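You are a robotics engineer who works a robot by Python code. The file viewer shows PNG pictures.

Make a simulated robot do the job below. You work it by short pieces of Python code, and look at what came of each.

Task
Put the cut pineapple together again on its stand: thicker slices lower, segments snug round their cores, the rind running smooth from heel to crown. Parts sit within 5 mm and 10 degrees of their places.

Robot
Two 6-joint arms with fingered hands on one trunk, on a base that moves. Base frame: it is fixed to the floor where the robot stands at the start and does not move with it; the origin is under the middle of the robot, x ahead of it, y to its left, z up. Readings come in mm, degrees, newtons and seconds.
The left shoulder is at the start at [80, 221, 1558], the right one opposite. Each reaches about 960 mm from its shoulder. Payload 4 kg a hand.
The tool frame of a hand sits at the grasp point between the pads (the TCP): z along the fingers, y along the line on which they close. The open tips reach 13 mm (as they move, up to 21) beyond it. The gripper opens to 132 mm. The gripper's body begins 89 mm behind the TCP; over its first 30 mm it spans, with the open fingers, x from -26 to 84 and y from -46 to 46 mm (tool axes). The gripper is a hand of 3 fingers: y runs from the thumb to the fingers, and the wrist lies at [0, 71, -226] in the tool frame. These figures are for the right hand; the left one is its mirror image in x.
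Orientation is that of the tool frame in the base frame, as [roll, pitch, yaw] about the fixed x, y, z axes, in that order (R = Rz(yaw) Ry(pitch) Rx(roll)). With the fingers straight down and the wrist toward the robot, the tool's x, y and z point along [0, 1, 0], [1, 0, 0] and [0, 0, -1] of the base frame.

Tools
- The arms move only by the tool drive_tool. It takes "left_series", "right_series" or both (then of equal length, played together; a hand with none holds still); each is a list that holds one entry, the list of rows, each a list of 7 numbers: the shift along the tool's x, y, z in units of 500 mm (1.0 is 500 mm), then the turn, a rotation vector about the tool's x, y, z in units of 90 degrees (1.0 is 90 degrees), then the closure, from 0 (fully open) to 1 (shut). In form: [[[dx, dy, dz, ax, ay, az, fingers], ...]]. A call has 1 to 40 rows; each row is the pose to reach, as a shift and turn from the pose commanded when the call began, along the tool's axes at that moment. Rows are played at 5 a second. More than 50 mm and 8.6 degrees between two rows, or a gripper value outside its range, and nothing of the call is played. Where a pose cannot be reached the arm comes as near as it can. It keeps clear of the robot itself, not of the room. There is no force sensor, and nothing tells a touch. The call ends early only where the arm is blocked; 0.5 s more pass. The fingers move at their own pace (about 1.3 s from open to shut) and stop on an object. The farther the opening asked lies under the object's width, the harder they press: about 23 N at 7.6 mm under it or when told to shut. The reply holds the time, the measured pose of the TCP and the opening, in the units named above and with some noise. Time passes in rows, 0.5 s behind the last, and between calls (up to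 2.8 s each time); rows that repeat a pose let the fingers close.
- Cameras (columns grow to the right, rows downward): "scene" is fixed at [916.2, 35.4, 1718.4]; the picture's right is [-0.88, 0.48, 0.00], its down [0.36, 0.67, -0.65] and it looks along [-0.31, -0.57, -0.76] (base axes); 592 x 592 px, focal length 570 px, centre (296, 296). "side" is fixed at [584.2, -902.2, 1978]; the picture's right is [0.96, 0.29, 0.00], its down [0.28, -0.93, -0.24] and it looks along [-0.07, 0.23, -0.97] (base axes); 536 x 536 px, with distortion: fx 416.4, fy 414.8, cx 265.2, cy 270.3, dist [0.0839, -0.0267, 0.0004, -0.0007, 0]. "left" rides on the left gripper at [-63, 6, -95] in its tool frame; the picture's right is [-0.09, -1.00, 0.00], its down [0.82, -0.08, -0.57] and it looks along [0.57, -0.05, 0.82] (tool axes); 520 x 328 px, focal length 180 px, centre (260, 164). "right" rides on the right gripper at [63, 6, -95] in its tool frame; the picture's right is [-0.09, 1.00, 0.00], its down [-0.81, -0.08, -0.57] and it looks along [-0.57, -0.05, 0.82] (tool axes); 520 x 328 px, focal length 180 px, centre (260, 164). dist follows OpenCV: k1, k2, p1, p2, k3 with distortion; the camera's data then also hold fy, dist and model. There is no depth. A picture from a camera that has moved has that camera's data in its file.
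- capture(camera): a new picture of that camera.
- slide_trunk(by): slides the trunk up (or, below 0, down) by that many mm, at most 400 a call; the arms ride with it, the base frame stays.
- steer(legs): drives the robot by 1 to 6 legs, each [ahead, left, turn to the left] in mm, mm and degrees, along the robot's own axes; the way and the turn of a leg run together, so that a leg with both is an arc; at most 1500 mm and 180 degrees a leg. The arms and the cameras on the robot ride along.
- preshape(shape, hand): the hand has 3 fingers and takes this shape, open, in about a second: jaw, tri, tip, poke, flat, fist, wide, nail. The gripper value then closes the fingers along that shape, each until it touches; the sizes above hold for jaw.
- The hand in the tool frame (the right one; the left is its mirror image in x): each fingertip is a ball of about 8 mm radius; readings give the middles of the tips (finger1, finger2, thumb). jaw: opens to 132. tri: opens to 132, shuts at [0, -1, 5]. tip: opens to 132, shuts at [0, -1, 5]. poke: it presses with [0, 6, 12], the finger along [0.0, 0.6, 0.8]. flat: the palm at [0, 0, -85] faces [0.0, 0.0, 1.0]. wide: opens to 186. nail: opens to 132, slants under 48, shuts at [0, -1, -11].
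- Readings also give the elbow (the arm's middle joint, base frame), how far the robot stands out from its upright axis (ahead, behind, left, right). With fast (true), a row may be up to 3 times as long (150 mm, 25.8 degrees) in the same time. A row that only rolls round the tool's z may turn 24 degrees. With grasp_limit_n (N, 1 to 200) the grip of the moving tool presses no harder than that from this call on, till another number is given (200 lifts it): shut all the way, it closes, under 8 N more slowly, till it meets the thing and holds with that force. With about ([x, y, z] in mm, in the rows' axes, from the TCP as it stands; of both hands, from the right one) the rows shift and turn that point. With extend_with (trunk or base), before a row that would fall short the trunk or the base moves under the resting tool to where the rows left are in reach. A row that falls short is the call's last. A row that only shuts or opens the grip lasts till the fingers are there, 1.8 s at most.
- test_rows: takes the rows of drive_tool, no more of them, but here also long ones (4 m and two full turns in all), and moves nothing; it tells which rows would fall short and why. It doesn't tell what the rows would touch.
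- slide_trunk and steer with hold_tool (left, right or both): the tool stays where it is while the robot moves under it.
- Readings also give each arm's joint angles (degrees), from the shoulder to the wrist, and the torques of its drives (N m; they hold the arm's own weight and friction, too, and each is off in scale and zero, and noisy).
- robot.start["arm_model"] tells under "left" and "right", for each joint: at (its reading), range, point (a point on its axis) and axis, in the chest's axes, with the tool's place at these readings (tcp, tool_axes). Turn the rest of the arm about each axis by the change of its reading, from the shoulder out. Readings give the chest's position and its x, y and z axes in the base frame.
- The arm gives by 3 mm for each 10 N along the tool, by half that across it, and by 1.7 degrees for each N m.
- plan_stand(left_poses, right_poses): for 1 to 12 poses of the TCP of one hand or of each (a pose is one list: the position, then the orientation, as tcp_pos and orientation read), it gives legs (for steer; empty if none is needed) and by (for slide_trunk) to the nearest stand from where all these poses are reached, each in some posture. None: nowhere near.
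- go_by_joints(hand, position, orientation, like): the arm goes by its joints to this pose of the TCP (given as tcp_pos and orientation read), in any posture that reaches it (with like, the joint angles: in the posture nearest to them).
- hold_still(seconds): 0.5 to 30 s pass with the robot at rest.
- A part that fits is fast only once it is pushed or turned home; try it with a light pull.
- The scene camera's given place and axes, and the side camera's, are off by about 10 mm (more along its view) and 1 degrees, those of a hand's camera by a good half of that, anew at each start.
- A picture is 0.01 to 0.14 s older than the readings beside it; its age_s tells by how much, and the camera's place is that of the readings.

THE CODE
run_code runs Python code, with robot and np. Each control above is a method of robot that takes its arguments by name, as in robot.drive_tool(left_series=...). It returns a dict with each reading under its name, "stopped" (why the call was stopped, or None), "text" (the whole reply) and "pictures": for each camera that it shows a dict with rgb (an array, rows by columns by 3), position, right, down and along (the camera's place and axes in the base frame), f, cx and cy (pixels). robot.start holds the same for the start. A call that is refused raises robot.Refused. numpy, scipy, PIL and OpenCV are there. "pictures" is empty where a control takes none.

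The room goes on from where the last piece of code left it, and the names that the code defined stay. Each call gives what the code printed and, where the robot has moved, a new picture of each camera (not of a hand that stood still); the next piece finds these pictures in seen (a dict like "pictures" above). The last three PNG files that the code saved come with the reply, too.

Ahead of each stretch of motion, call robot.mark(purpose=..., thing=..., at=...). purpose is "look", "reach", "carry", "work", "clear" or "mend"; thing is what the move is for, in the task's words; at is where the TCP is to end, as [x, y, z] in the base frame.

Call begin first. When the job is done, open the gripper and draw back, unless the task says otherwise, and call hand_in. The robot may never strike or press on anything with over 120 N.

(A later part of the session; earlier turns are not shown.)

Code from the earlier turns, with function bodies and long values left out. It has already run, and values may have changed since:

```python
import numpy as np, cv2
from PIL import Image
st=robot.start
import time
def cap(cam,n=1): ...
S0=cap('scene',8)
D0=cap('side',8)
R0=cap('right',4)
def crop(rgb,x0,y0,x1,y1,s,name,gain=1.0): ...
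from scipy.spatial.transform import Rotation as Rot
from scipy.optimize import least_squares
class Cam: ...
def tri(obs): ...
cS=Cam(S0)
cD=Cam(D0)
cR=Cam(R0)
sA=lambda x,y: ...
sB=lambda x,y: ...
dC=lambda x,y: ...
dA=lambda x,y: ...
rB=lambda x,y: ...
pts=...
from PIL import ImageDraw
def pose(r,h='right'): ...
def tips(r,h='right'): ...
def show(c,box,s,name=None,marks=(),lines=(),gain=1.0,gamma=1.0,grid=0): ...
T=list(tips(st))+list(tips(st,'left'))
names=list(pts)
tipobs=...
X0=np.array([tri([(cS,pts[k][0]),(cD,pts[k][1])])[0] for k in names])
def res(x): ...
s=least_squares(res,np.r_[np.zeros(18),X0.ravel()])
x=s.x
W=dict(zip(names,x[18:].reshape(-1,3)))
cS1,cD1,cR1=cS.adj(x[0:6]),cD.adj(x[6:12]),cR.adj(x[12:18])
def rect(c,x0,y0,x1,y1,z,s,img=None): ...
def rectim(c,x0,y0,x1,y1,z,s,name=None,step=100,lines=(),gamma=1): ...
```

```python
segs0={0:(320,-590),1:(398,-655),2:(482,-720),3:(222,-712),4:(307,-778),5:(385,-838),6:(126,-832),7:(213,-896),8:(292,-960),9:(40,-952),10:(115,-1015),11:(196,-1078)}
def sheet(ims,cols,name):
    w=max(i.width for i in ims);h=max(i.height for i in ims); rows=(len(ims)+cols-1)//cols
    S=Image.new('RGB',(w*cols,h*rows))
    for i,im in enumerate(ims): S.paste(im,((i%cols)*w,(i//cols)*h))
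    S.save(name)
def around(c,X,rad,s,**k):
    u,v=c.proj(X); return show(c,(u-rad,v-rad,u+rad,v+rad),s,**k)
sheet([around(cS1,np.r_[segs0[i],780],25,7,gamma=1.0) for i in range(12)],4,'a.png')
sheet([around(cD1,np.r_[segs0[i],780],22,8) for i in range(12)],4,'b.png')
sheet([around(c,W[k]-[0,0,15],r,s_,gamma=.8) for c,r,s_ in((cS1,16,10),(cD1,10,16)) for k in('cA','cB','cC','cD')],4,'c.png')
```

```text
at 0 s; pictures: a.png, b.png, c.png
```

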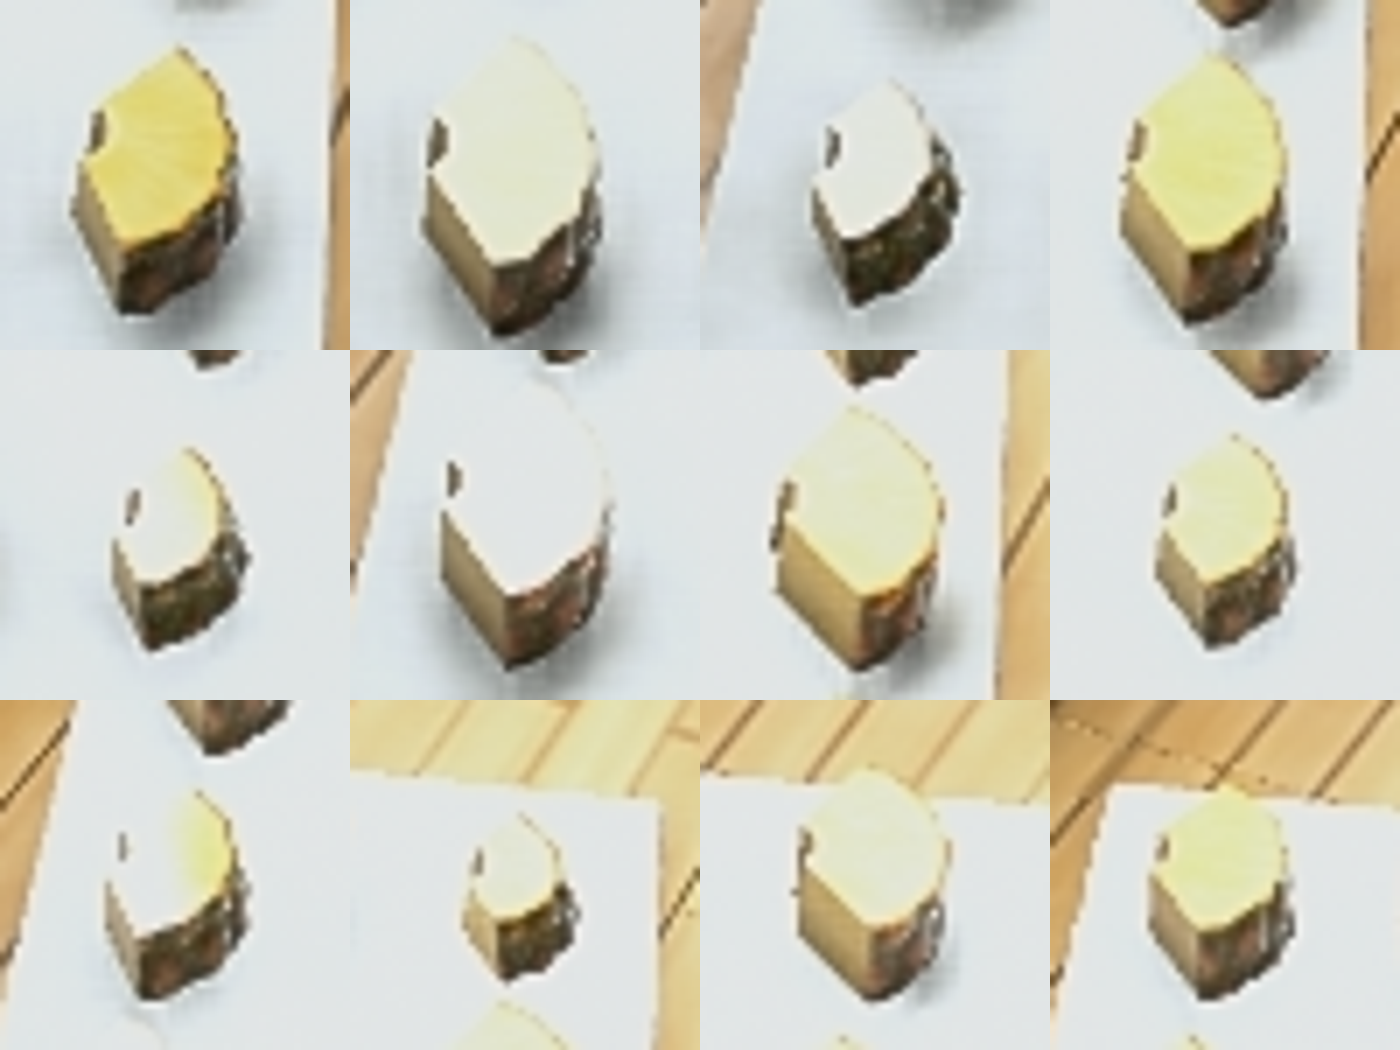

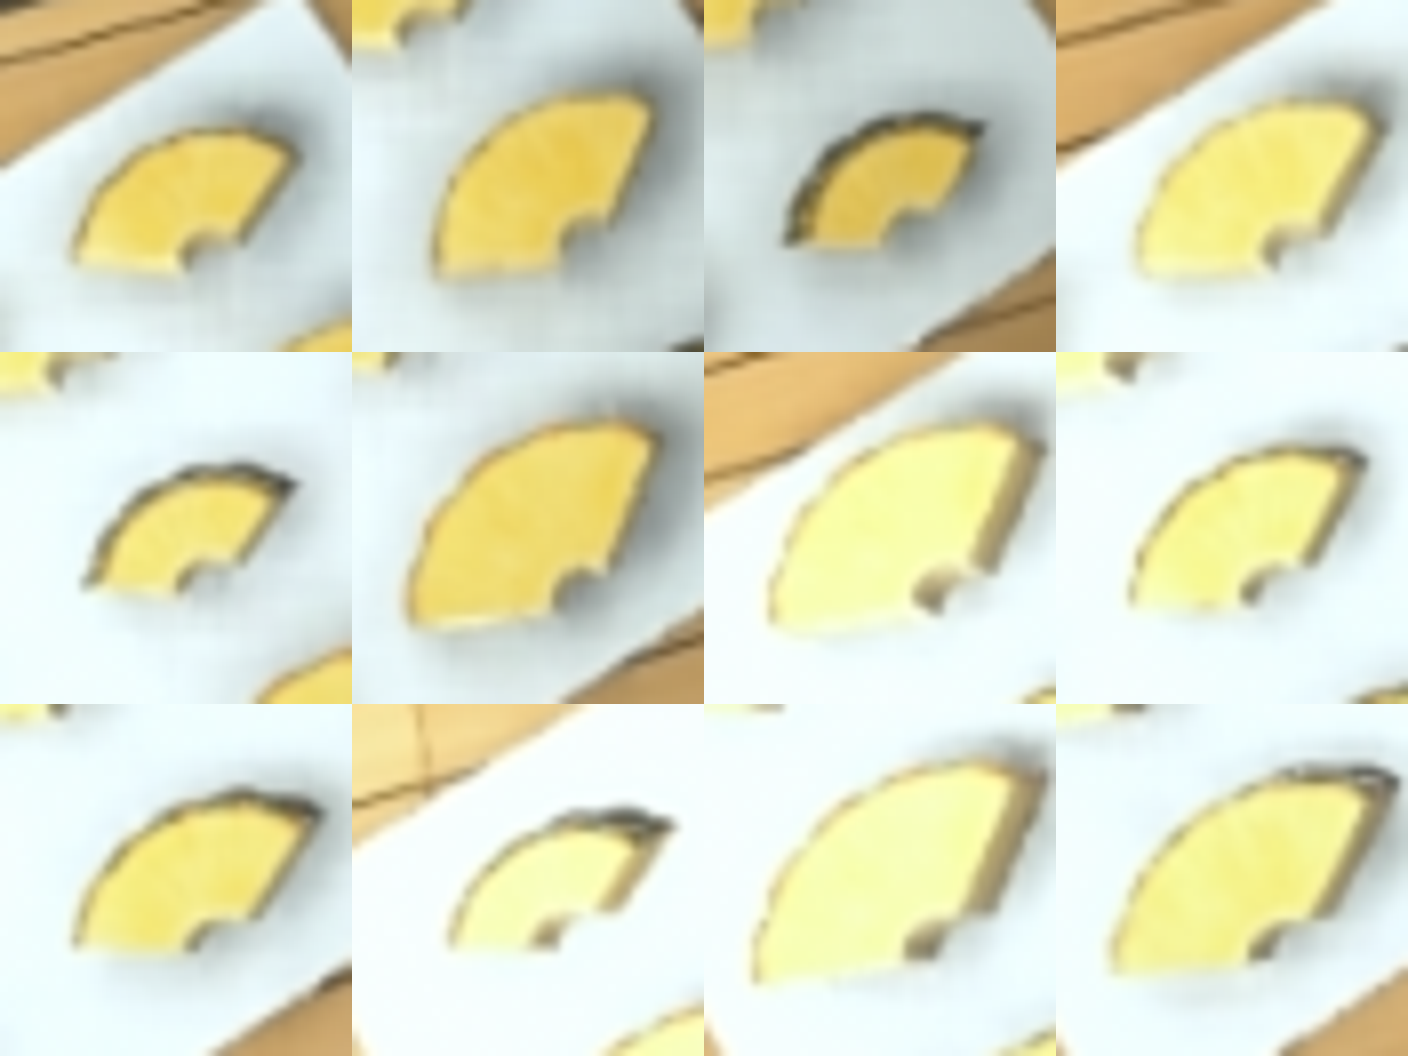

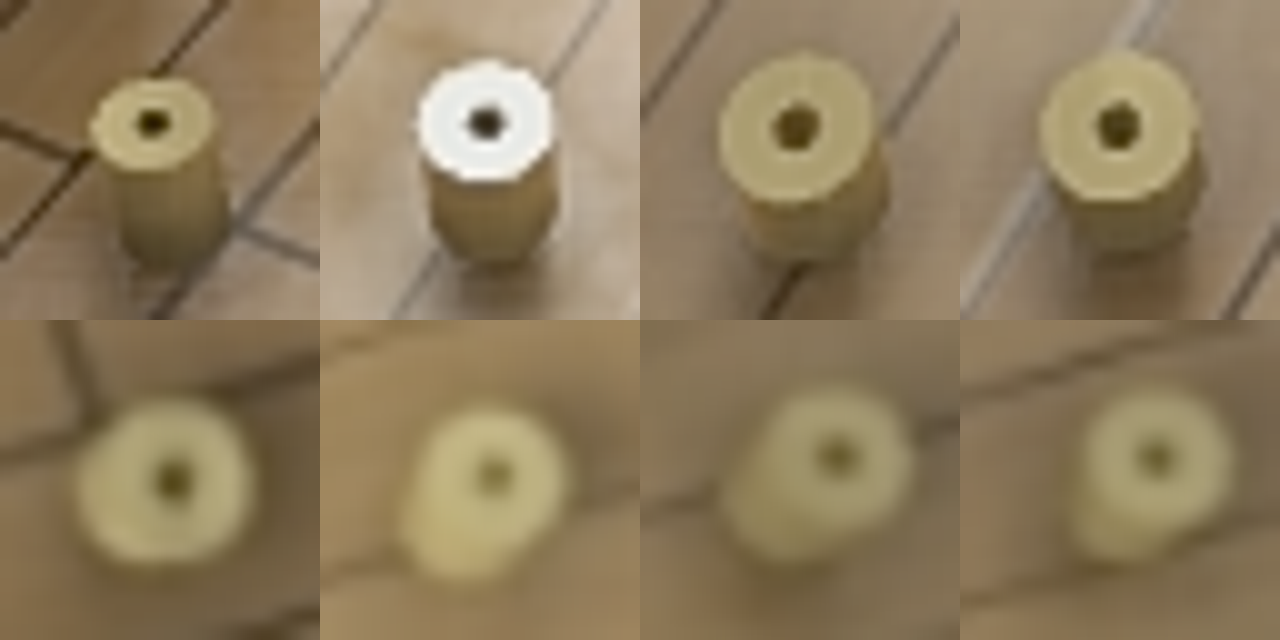

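```python
# generic render-and-compare
def seg_faces(ax,ay,z0,th,Rb,Rt,h,al=60,rc=14.5,bul=0.0,tilt=None):
    a=np.radians(th+np.linspace(-al,al,17)); u=np.stack([np.cos(a),np.sin(a),0*a],1); O=np.array([ax,ay,z0]); Z=np.array([0,0,h])
    ob=O+u*Rb; om=O+u*((Rb+Rt)/2+bul)+Z/2; ot=O+u*Rt+Z; ib=O+u*rc; it=ib+Z
    F=[(np.r_[ot,it[::-1]],'top'),(np.array([ib[0],ob[0],om[0],ot[0],it[0]]),'f0'),(np.array([ib[-1],it[-1],ot[-1],om[-1],ob[-1]]),'f1')]
    for i in range(16):
        F.append((np.array([ob[i],ob[i+1],om[i+1],om[i]]),'rind%d'%(i//8))); F.append((np.array([om[i],om[i+1],ot[i+1],ot[i]]),'rind%d'%(i//8)))
        F.append((np.array([ib[i],it[i],it[i+1],ib[i+1]]),'notch'))
    return F
def rev_faces(ax,ay,z0,prof,hole=4,N=32,split=4):
    a=np.linspace(0,2*np.pi,N+1); u=np.stack([np.cos(a),np.sin(a),0*a],1); O=np.array([ax,ay,z0]); F=[]
    rings=[O+u*r+[0,0,z] for r,z in prof]
    for A,B in zip(rings[:-1],rings[1:]):
        for i in range(N): F.append((np.array([A[i],A[i+1],B[i+1],B[i]]),'side%d'%(i*split//N)))
    F.append((rings[-1][:-1],'top'))
    if hole: F.append(((O+u*hole+[0,0,prof[-1][1]])[:-1],'hole'))
    return F
def normal(Pp): return np.cross(Pp-Pp.mean(0),np.roll(Pp,-1,0)-Pp.mean(0)).sum(0)
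def cover(c,F,box,labels,ss=6,blur=0.6):
    x0,y0,x1,y1=box; L=np.zeros(((y1-y0)*ss,(x1-x0)*ss),np.uint8); it=[]
    for Pp,l in F:
        m=Pp.mean(0)
        if l in('top','hole'): it.append((-1 if l=='top' else -2,Pp,l))
        elif normal(Pp)@(c.pos-m)>0: it.append((np.linalg.norm(c.pos-m),Pp,l))
    it.sort(key=lambda q:-q[0])
    for _,Pp,l in it:
        uv=(c.proj(Pp)-[x0,y0])*ss-.5; cv2.fillPoly(L,[np.round(uv*16).astype(np.int32)],1+labels.index(l),shift=4)
    C=np.stack([cv2.resize((L==i).astype(np.float32),(x1-x0,y1-y0),interpolation=cv2.INTER_AREA) for i in range(len(labels)+1)],-1)
    if blur: C=np.stack([cv2.GaussianBlur(C[...,i],(0,0),blur) for i in range(C.shape[-1])],-1)
    return C
class View:
    def __init__(s,c,F,blur=.6,pad=4,ss=8,ex=None):
        s.c=c; uv=c.proj(np.concatenate([f[0] for f in F])); H,Wd=c.img.shape[:2]
        lo=np.maximum(np.floor(uv.min(0))-pad-1,0).astype(int); hi=np.minimum(np.ceil(uv.max(0))+pad+1,[Wd,H]).astype(int)
        s.box=(lo[0],lo[1],hi[0],hi[1]); s.labels=sorted(set(f[1] for f in F)); s.blur=blur; s.ss=ss
        C=cover(c,F,s.box,s.labels,ss,0); s.m=cv2.dilate((C[...,0]<.9).astype(np.uint8),cv2.getStructuringElement(cv2.MORPH_ELLIPSE,(2*pad+1,2*pad+1)))>0
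        if ex is not None: s.m&=~ex[lo[1]:hi[1],lo[0]:hi[0]]
        s.I=c.img[lo[1]:hi[1],lo[0]:hi[0]].astype(np.float32)
        yy,xx=np.mgrid[0:s.I.shape[0],0:s.I.shape[1]]; s.xx=(xx/xx.max()*2-1)[s.m]; s.yy=(yy/yy.max()*2-1)[s.m]
    def res(s,F,c=None):
        C=cover(c or s.c,F,s.box,s.labels,s.ss,s.blur)[s.m]; t=C[:,1+s.labels.index('top')]; b=C[:,0]; x,y=s.xx,s.yy
        A=np.c_[C,t*x,t*y,b*x,b*y,b*x*x,b*x*y,b*y*y,b*x**3,b*y**3,b*x*x*y,b*x*y*y]; Y=s.I[s.m]
        k=np.linalg.solve(A.T@A+1e-3*np.eye(A.shape[1]),A.T@Y); return (A@k-Y).ravel()
def gn(fun,x,step,it=8,lam=1e-2):
    x=np.array(x,float); step=np.array(step,float)*np.ones(len(x)); r=fun(x); 
    for _ in range(it):
        J=np.stack([(fun(x+np.eye(len(x))[i]*step[i])-fun(x-np.eye(len(x))[i]*step[i]))/2 for i in range(len(x))],1)
        Hh=J.T@J; ok=False
        for tr in range(4):
            d=-np.linalg.solve(Hh+lam*np.diag(np.diag(Hh))+1e-9*np.eye(len(x)),J.T@r)
            best=None
            for g in (1,2):
                r2=fun(x+g*d*step)
                if r2@r2<r@r and (best is None or r2@r2<best[1]@best[1]): best=(x+g*d*step,r2)
            if best: x,r=best; ok=True; break
            lam*=8
        if not ok or np.abs(d).max()<.05: break
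        lam=max(lam/4,1e-3)
    return x,np.sqrt(np.mean(r**2))
def seg_lines(*a,**k):
    F=seg_faces(*a,**k); top=F[0][0]; bot=np.array([f[0][0] for f in F[3::3]]+[F[2][0][-1]])
    return [np.r_[top,top[:1]],np.r_[F[1][0],F[1][0][:1]],np.r_[F[2][0],F[2][0][:1]],bot]
ZB=764.9
# start values from the corners in the side sheet
cor={0:((72,263),(294,155)),1:((433,278),(652,105)),2:((803,245),(972,140)),3:((1137,272),(1374,120)),4:((100,588),(277,500)),5:((408,627),(652,440)),6:((770,625),(1023,438)),7:((1131,604),(1348,465)),8:((76,945),(303,820)),9:((452,944),(642,842)),10:((754,982),(1018,778)),11:((1112,972),(1368,798))}
SEG={}
t=time.time()
for i in range(12):
    u,v=cD1.proj(np.r_[segs0[i],780]); o=np.array([int(u-22),int(v-22)]); to=np.array([i%4,i//4])*352
    A,B=[cD1.onz(o+(np.array(q)-to)/8,ZB+32) for q in cor[i]]
    ch=B-A; R_=np.linalg.norm(ch)/3**.5; n=np.array([-ch[1],ch[0],0])/np.linalg.norm(ch); ap=(A+B)/2-n*R_/2
    x=np.array([ap[0],ap[1],np.degrees(np.arctan2(n[1],n[0])),R_+(8 if R_<46 else 2),R_,32,60])
    mk=lambda x:seg_faces(x[0],x[1],ZB,x[2],x[3],x[4],x[5],x[6])
    for rep in range(2):
        V=[View(cS1,mk(x),.4,3),View(cD1,mk(x),.75,3)]
        x,e=gn(lambda x:np.r_[V[0].res(mk(x)),1.5*V[1].res(mk(x))],x,[.6,.6,1,.6,.6,.6,1],it=5)
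    SEG[i]=x; print(i,x,round(e,1))
print(time.time()-t)
SL=lambda i:seg_lines(SEG[i][0],SEG[i][1],ZB,*SEG[i][2:])
sheet([around(cS1,np.r_[segs0[i],780],25,7,lines=SL(i)) for i in range(12)],4,'a.png')
sheet([around(cD1,np.r_[segs0[i],780],22,8,lines=SL(i)) for i in range(12)],4,'b.png')
```

```text
0 [ 345.9 -618.5  132.8   54.1   50.8   25.1   55.4] 15.9
1 [ 429.6 -678.1  144.5   59.3   59.    29.1   57.5] 14.3
2 [ 501.3 -738.6  138.2   51.6   42.1   21.4   57.5] 14.0
3 [ 256.8 -735.2  139.5   63.8   58.4   29.7   56.9] 13.5
4 [ 328.6 -795.3  134.5   51.4   42.    22.1   57.7] 15.0
5 [ 416.3 -858.   144.7   64.4   63.9   33.5   57.2] 13.9
6 [ 166.5 -851.1  146.9   65.5   63.6   32.9   57.2] 14.9
7 [ 240.5 -913.8  139.7   58.4   51.8   26.    55.8] 14.8
8 [ 317.  -978.9  134.4   58.9   52.5   25.7   55.9] 14.4
9 [  63.9 -968.3  138.    51.3   41.9   21.9   59. ] 15.5
10 [  152.3 -1030.9   147.5    65.8    63.7    33.1    56.7] 14.1
11 [  228.5 -1094.5   141.5    63.3    58.7    30.3    56.7] 14.8
21.568516731262207
at 0 s; pictures: a.png, b.png
```

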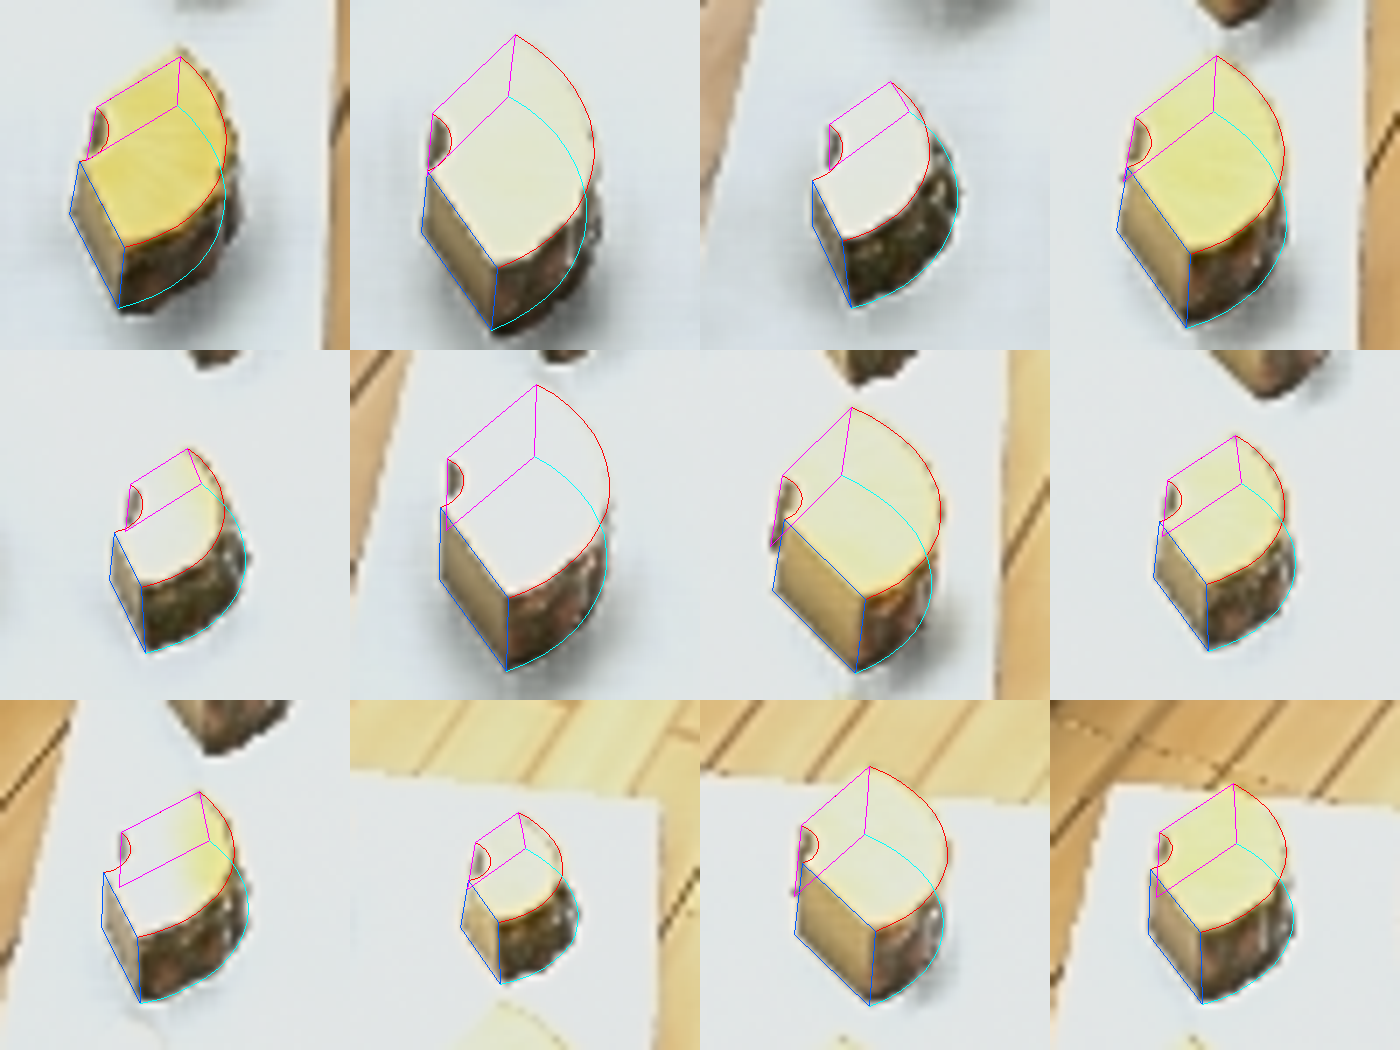

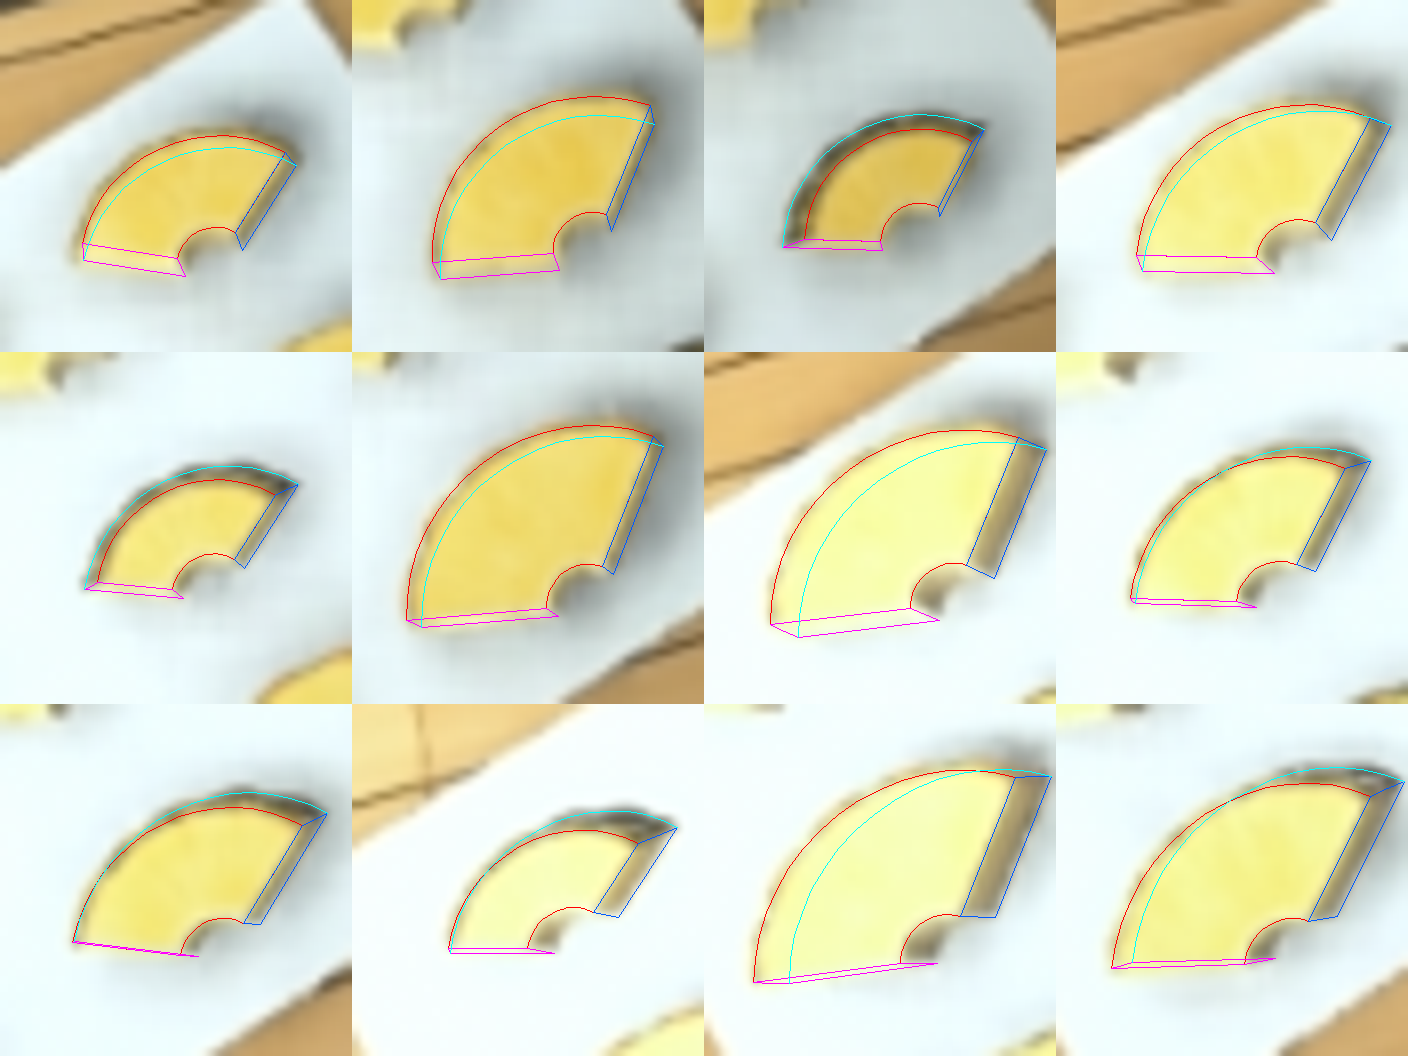

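```python
ZT=760.5
def circ(x,y,z,r,N=48):
    a=np.linspace(0,2*np.pi,N+1); return np.stack([x+r*np.cos(a),y+r*np.sin(a),z+0*a],1)
REV={}
init={'cA':(13.5,13.5),'cB':(13.5,13.5),'cC':(13.5,13.5),'cD':(13.5,13.5),'heel':(55,65),'sh':(42,20),'spb':(86,86)}
ims=[]
for k,(rb,rt) in init.items():
    x=np.array([W[k][0],W[k][1],W[k][2],rb,rt,4,ZT])
    if k[0]=='c': mk=lambda x:rev_faces(x[0],x[1],x[6],[(x[4],0),(x[4],x[2]-x[6])],x[5])
    else: mk=lambda x:rev_faces(x[0],x[1],ZT,[(x[3],0),(x[4],x[2]-ZT)],x[5] if k!='spb' else 0,N=48)
    for rep in range(2):
        V=[View(cS1,mk(x),.4,2),View(cD1,mk(x),.75,2)]
        x,e=gn(lambda x:np.r_[V[0].res(mk(x)),1.5*V[1].res(mk(x))],x,.5,it=5)
    if k[0]=='c': x[3]=x[4]
    REV[k]=x; print(k,x,round(e,1))
    if k[0]!='c':
        for c,r_,s_ in((cS1,50,4),(cD1,33,6)):
            ims.append(around(c,W[k],r_,s_,lines=[circ(x[0],x[1],x[2],x[4]),circ(x[0],x[1],ZT,x[3])],gamma=.7))
sheet(ims,4,'a.png')
Xc=np.array([735,-385,790.])
sheet([around(cS1,Xc+[0,0,20],36,8,gamma=.55,grid=10),around(cD1,Xc,24,12,gamma=.55,grid=10),around(cR1,Xc+[0,0,10],36,8,gamma=.55,grid=10),around(cS1,W['spt'],18,16,gamma=.7,grid=10),around(cR1,W['heel'],48,6,gamma=.55,grid=10),around(cR1,W['sh'],18,16,gamma=.55,grid=10)],3,'b.png')
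```

```text
cA [ 739.8 -825.8  795.    13.2   13.2    3.6  759.4] 10.5
cB [ 692.9 -541.3  790.2   13.1   13.1    3.5  759.7] 9.5
cC [ 888.6 -420.2  785.6   13.1   13.1    3.8  763.4] 6.0
cD [ 831.3 -386.9  781.6   13.1   13.1    3.8  760.8] 6.2
heel [1056.1 -504.8  785.8   52.1   63.4    3.6  760.5] 5.8
sh [ 773.9 -713.6  780.3   41.7   19.8    3.5  760.5] 15.4
spb [ 933.2 -646.7  779.5   83.    84.6    4.   760.5] 15.1
at 0 s; pictures: a.png, b.png
```

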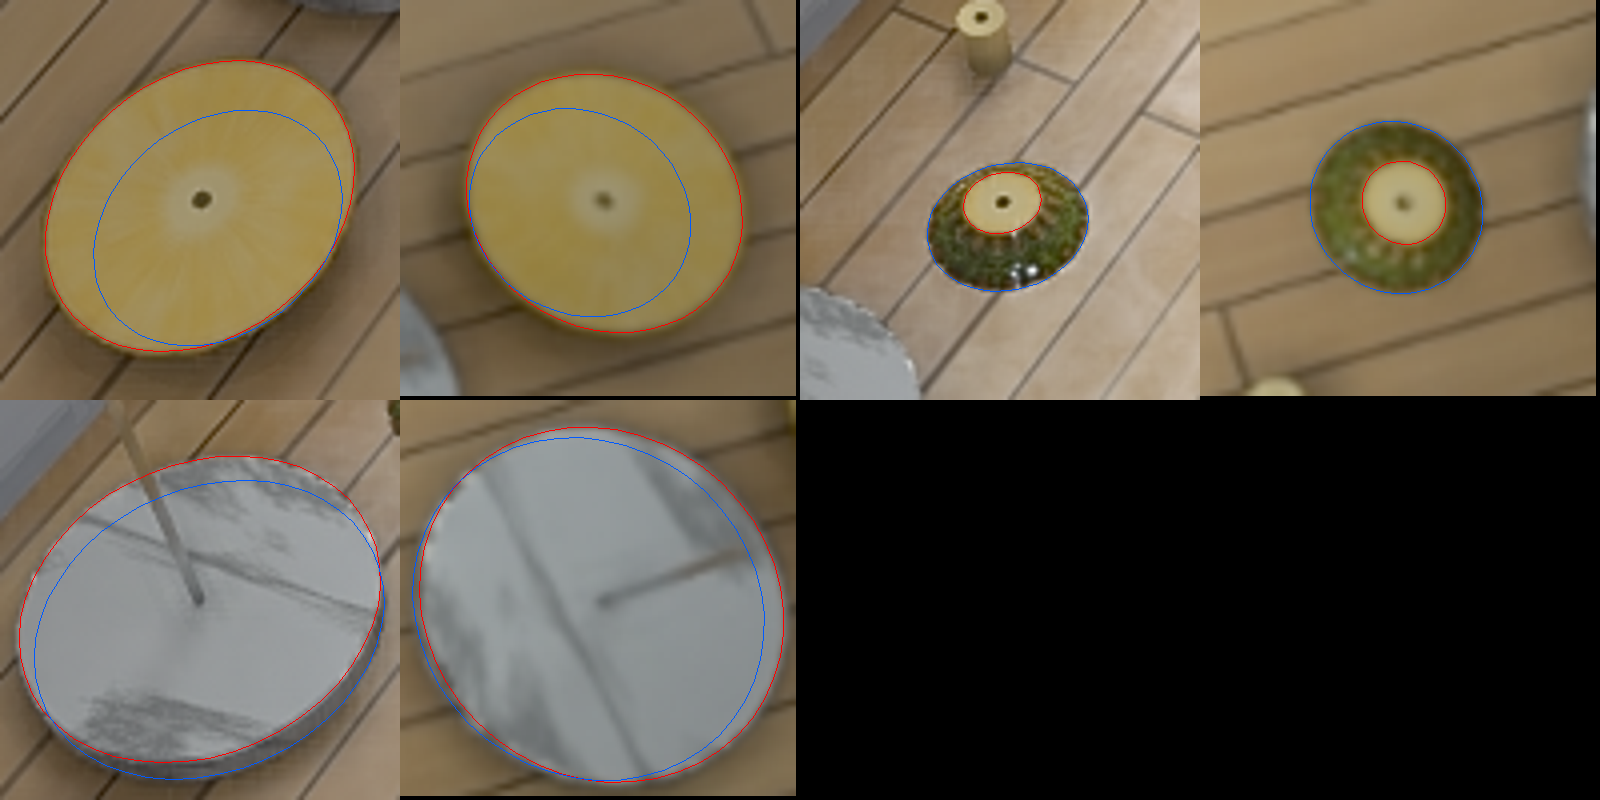

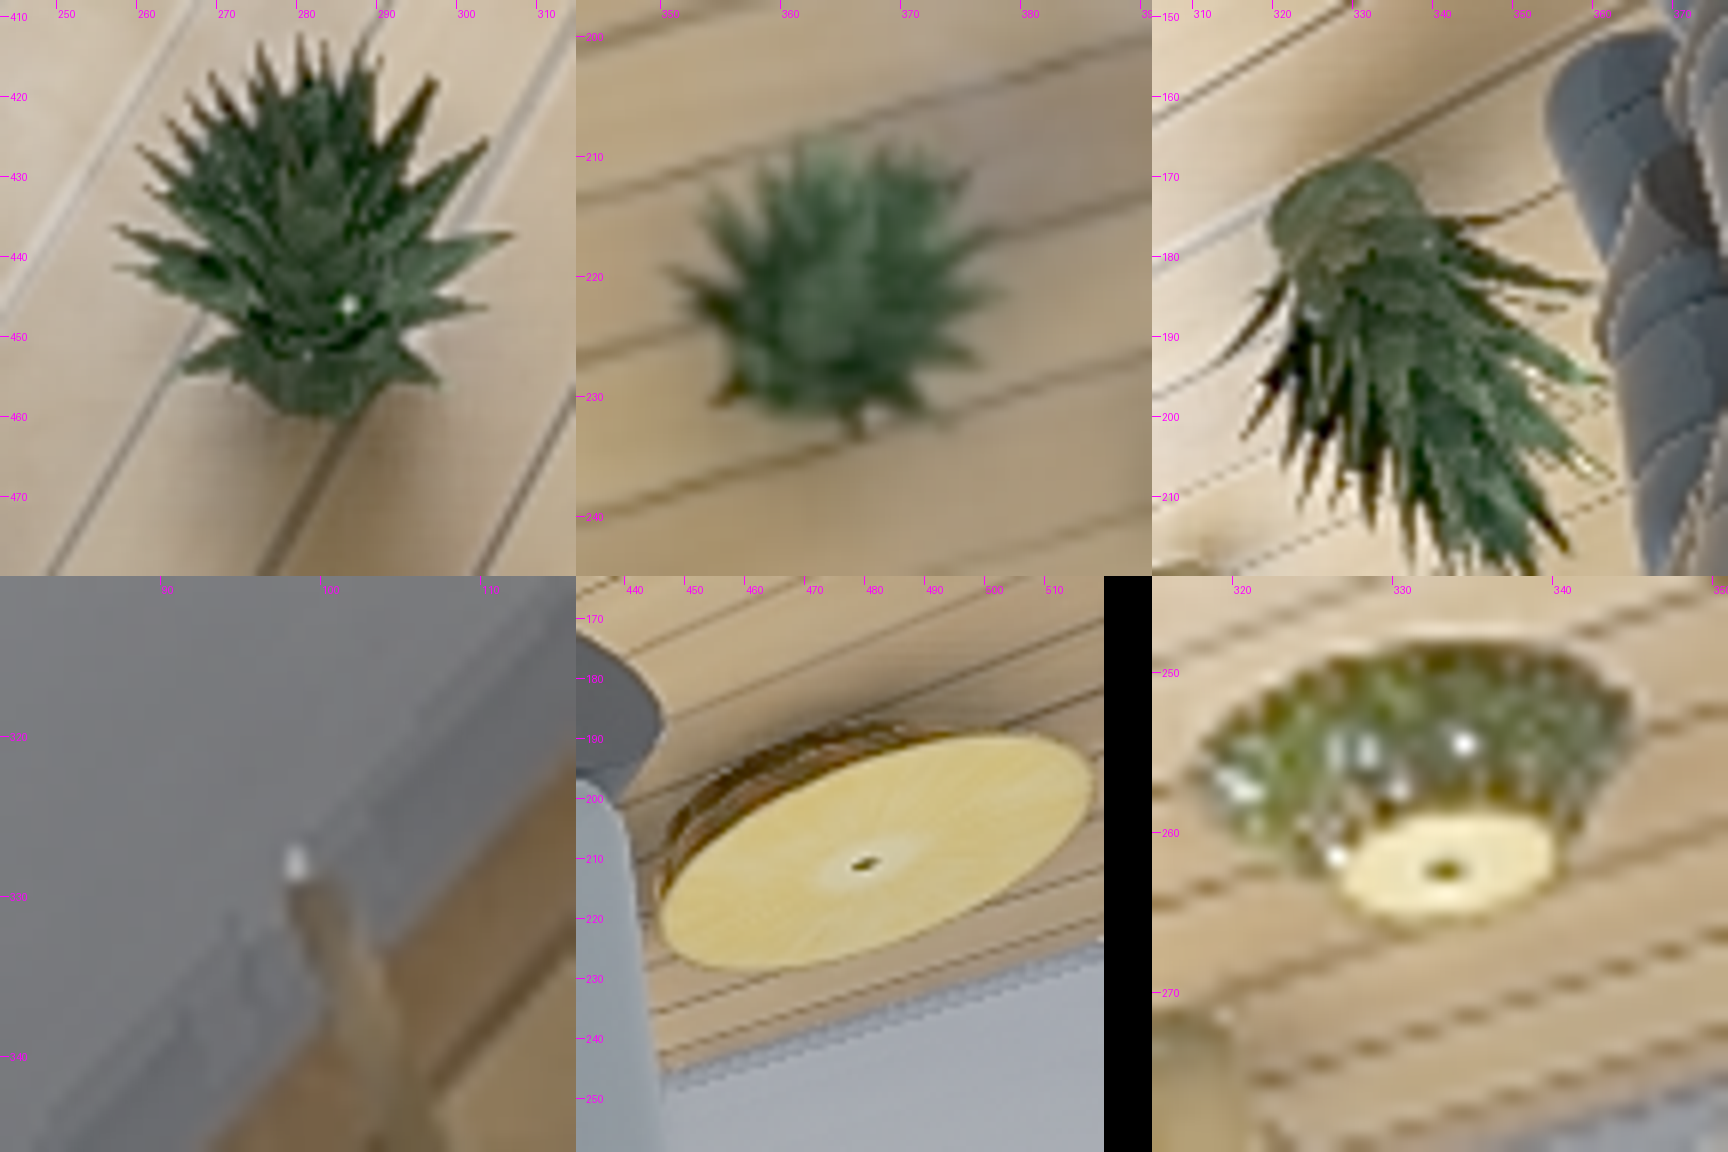

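```python
e1=cD1.onz(np.array([0.,274.5]),ZT); e2=cD1.onz(np.array([479.,143.5]),ZT); e3=cS1.onz(np.array([322.,591]),ZT); e4=cS1.onz(np.array([533.,135]),ZT)
ang=np.degrees(np.arctan2(*(e2-e1)[1::-1])); print(e1,e2,e3,e4,ang)
eu=np.array([np.cos(np.radians(ang)),np.sin(np.radians(ang)),0]); ew=np.array([eu[1],-eu[0],0]); w0=e1@ew
UW=lambda X:np.array([np.asarray(X)[:2]@eu[:2],np.asarray(X)[:2]@ew[:2]-w0])
print('edge dist',w0,UW(e3),UW(e4))
for q in([0,447.],[150,300.],[300,137.]): print('wall',UW(cS1.onz(np.array(q),ZT)))
Xs,r_=tri([(cS1,np.array([190.,121])),(cD1,np.array([279.,409]))]); print('sill',Xs,r_,UW(Xs))
for k in REV: print(k,UW(REV[k]))
for i in SEG: print(i,UW(SEG[i]))
crown=cR1.onz(np.array([329.5,176.]),ZT); print(crown,UW(crown), cS1.onz(np.array([282.,460.5]),ZT))
# arm model
AM=st['arm_model']; JI=[0,1,3,4,5,6]
class Arm:
    def __init__(s,h):
        m=AM[h]; s.h=h; s.at=np.array(m['at'])[JI]; s.lim=np.array(m['range'])[JI]; s.P=np.array(m['point'])[JI]
        A=np.array(m['axis'])[JI]; s.A=A/np.linalg.norm(A,axis=1,keepdims=True); s.tcp=np.array(m['tcp']); M=np.array(m['tool_axes']).T
        U,_,Vt=np.linalg.svd(M); s.R0=U@Vt
        if h=='right': s.lim[4]=[-115,115]
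    def fk(s,q,full=False):
        R=np.eye(3); t=np.zeros(3); Ps=[];As=[]
        for i in range(6):
            p=R@s.P[i]+t; a=R@s.A[i]; Ps.append(p); As.append(a)
            th=np.radians(q[i]-s.at[i]); K=np.array([[0,-a[2],a[1]],[a[2],0,-a[0]],[-a[1],a[0],0]]); Q=np.eye(3)+np.sin(th)*K+(1-np.cos(th))*K@K
            R=Q@R; t=Q@(t-p)+p
        return (R@s.tcp+t,R@s.R0,np.array(Ps),np.array(As)) if full else (R@s.tcp+t,R@s.R0)
    def ik(s,p,R,q0,n=40):
        q=np.array(q0,float)
        for it in range(n):
            t,Q,Ps,As=s.fk(q,True); e=np.r_[(p-t)/300,Rot.from_matrix(R@Q.T).as_rotvec()]
            if np.abs(e).max()<2e-4: return q,True
            J=np.r_[np.cross(As,t-Ps).T/300,As.T]; d=np.degrees(np.linalg.solve(J.T@J+2e-4*np.eye(6),J.T@e))
            q+=d*min(1,20/np.abs(d).max())
        return q,False
    def margin(s,q): return np.minimum(q-s.lim[:,0],s.lim[:,1]-q)
AR=Arm('right'); AL=Arm('left')
t_,Q_,Ps,As=AR.fk(AR.at,True); print(t_,Ps,As,np.linalg.norm(Ps[2]-Ps[1]),np.linalg.norm(Ps[4]-Ps[2]))
for j4 in (2,10,20,40): 
    q=AR.at.copy(); q[2]=j4; Ps=AR.fk(q,True)[2]; print(j4,np.linalg.norm(Ps[4]-Ps[1]))
show(cS1,(140,0,360,140),4,'a.png',grid=20)
show(cR1,(170,0,400,170),4,'b.png',grid=20,gamma=.7)
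```

```text
[-268.  -866.1  760.5] [1005.9  -15.7  760.5] [ 778.1 -162.2  760.5] [-364.5 -913.7  760.5] 33.72760331755759
edge dist 571.5701548183544 [557.1  -4.7] [-810.5  -14. ]
wall [614.8 614. ]
wall [209.1 587.1]
wall [-491.6  581.2]
sill [ 626.1 -965.8 1081.6] [array([ 0., -0.]), array([0., 0.])] [-15.5 579.3]
cA [156.8 526. ]
cB [275.7 263.3]
cC [505.7 271.3]
cD [476.5 211.8]
heel [598.1 434.7]
sh [247.4 451.7]
spb [417.1 484.5]
0 [-55.8 134.9]
1 [-19.3 230.9]
2 [  6.8 321.1]
3 [-194.6  182.5]
4 [-168.3  272.3]
5 [-130.2  373.2]
6 [-334.   228.7]
7 [-307.4  321.9]
8 [-279.9  418.6]
9 [-484.5  269.2]
10 [-445.7  370.4]
11 [-417.7  465.6]
[ 726.6 -396.8  760.5] [384.  161.9] [ 734.5 -378.3  760.5]
[ 593.7 -220.1 -611.2] [[  74.2 -219.5  104.2]
 [  74.5 -219.6    0.6]
 [ 339.9 -219.8 -267.1]
 [ 437.2 -219.9 -329.9]
 [ 663.1 -220.  -385.2]
 [ 618.4 -220.  -439.1]] [[ 0.  -0.  -1. ]
 [-0.  -1.   0. ]
 [-0.  -1.   0. ]
 [ 1.  -0.  -0.2]
 [ 0.  -1.   0. ]
 [-0.6 -0.  -0.8]] 376.96218643253866 344.1015693076682
2 718.2730517561597
10 720.9434322187792
20 719.3525253782011
40 699.8351264477307
at 0 s; pictures: a.png, b.png
```

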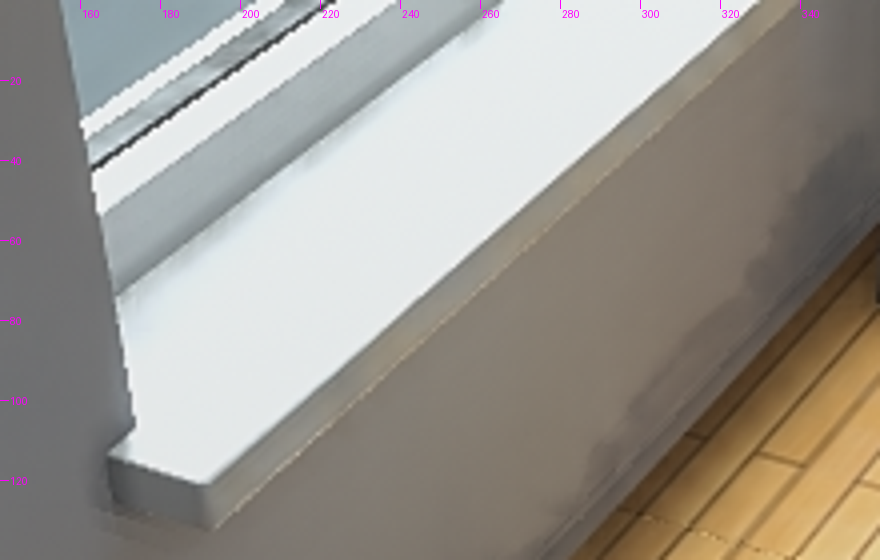

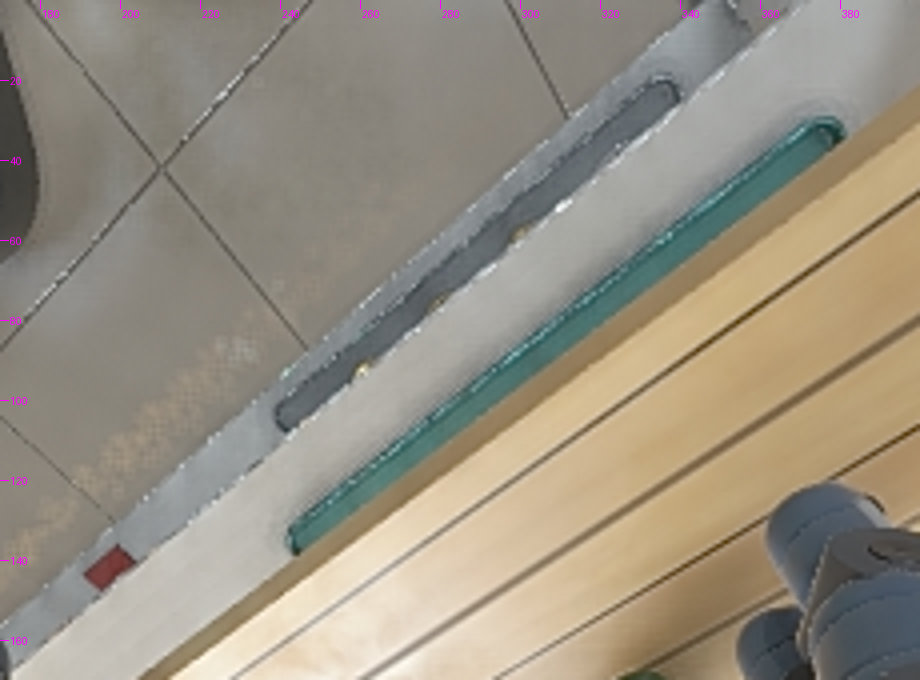

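```python
XY=lambda u,w,z=0.:u*eu+(w+w0)*ew+np.array([0,0,z])
Ls=[np.array([XY(u,w,ZT) for u in np.linspace(-300,750,30)]) for w in (580,600,620)]
show(cS1,(0,200,260,500),4,'a.png',lines=Ls,gamma=.7)
show(cD1,(270,320,536,440),5,'b.png',lines=Ls,gamma=.7)
pR,RR=pose(st)
Ls=[pR+circ(0,0,-89,1)@RR.T]
def toolbox(p,R,x0,x1,y0,y1,z): return p+np.array([[x0,y0,z],[x1,y0,z],[x1,y1,z],[x0,y1,z],[x0,y0,z]])@R.T
ims=[show(cD1,(305,50,435,160),7,lines=[toolbox(pR,RR,-26,26,-46,46,-89),toolbox(pR,RR,-26,26,-46,46,-138)],marks=[pR+RR@[0,71,-226],cR1.pos],gamma=.7),
show(cS1,(340,330,480,500),5,lines=[toolbox(pR,RR,-26,26,-46,46,-89),toolbox(pR,RR,-26,26,-46,46,-138)],marks=[pR+RR@[0,71,-226],cR1.pos],gamma=.7)]
sheet(ims,2,'c.png')
print(RR.T@(cR1.pos-pR))
```

```text
[  69.8    3.8 -101.8]
at 0 s; pictures: a.png, b.png, c.png
```

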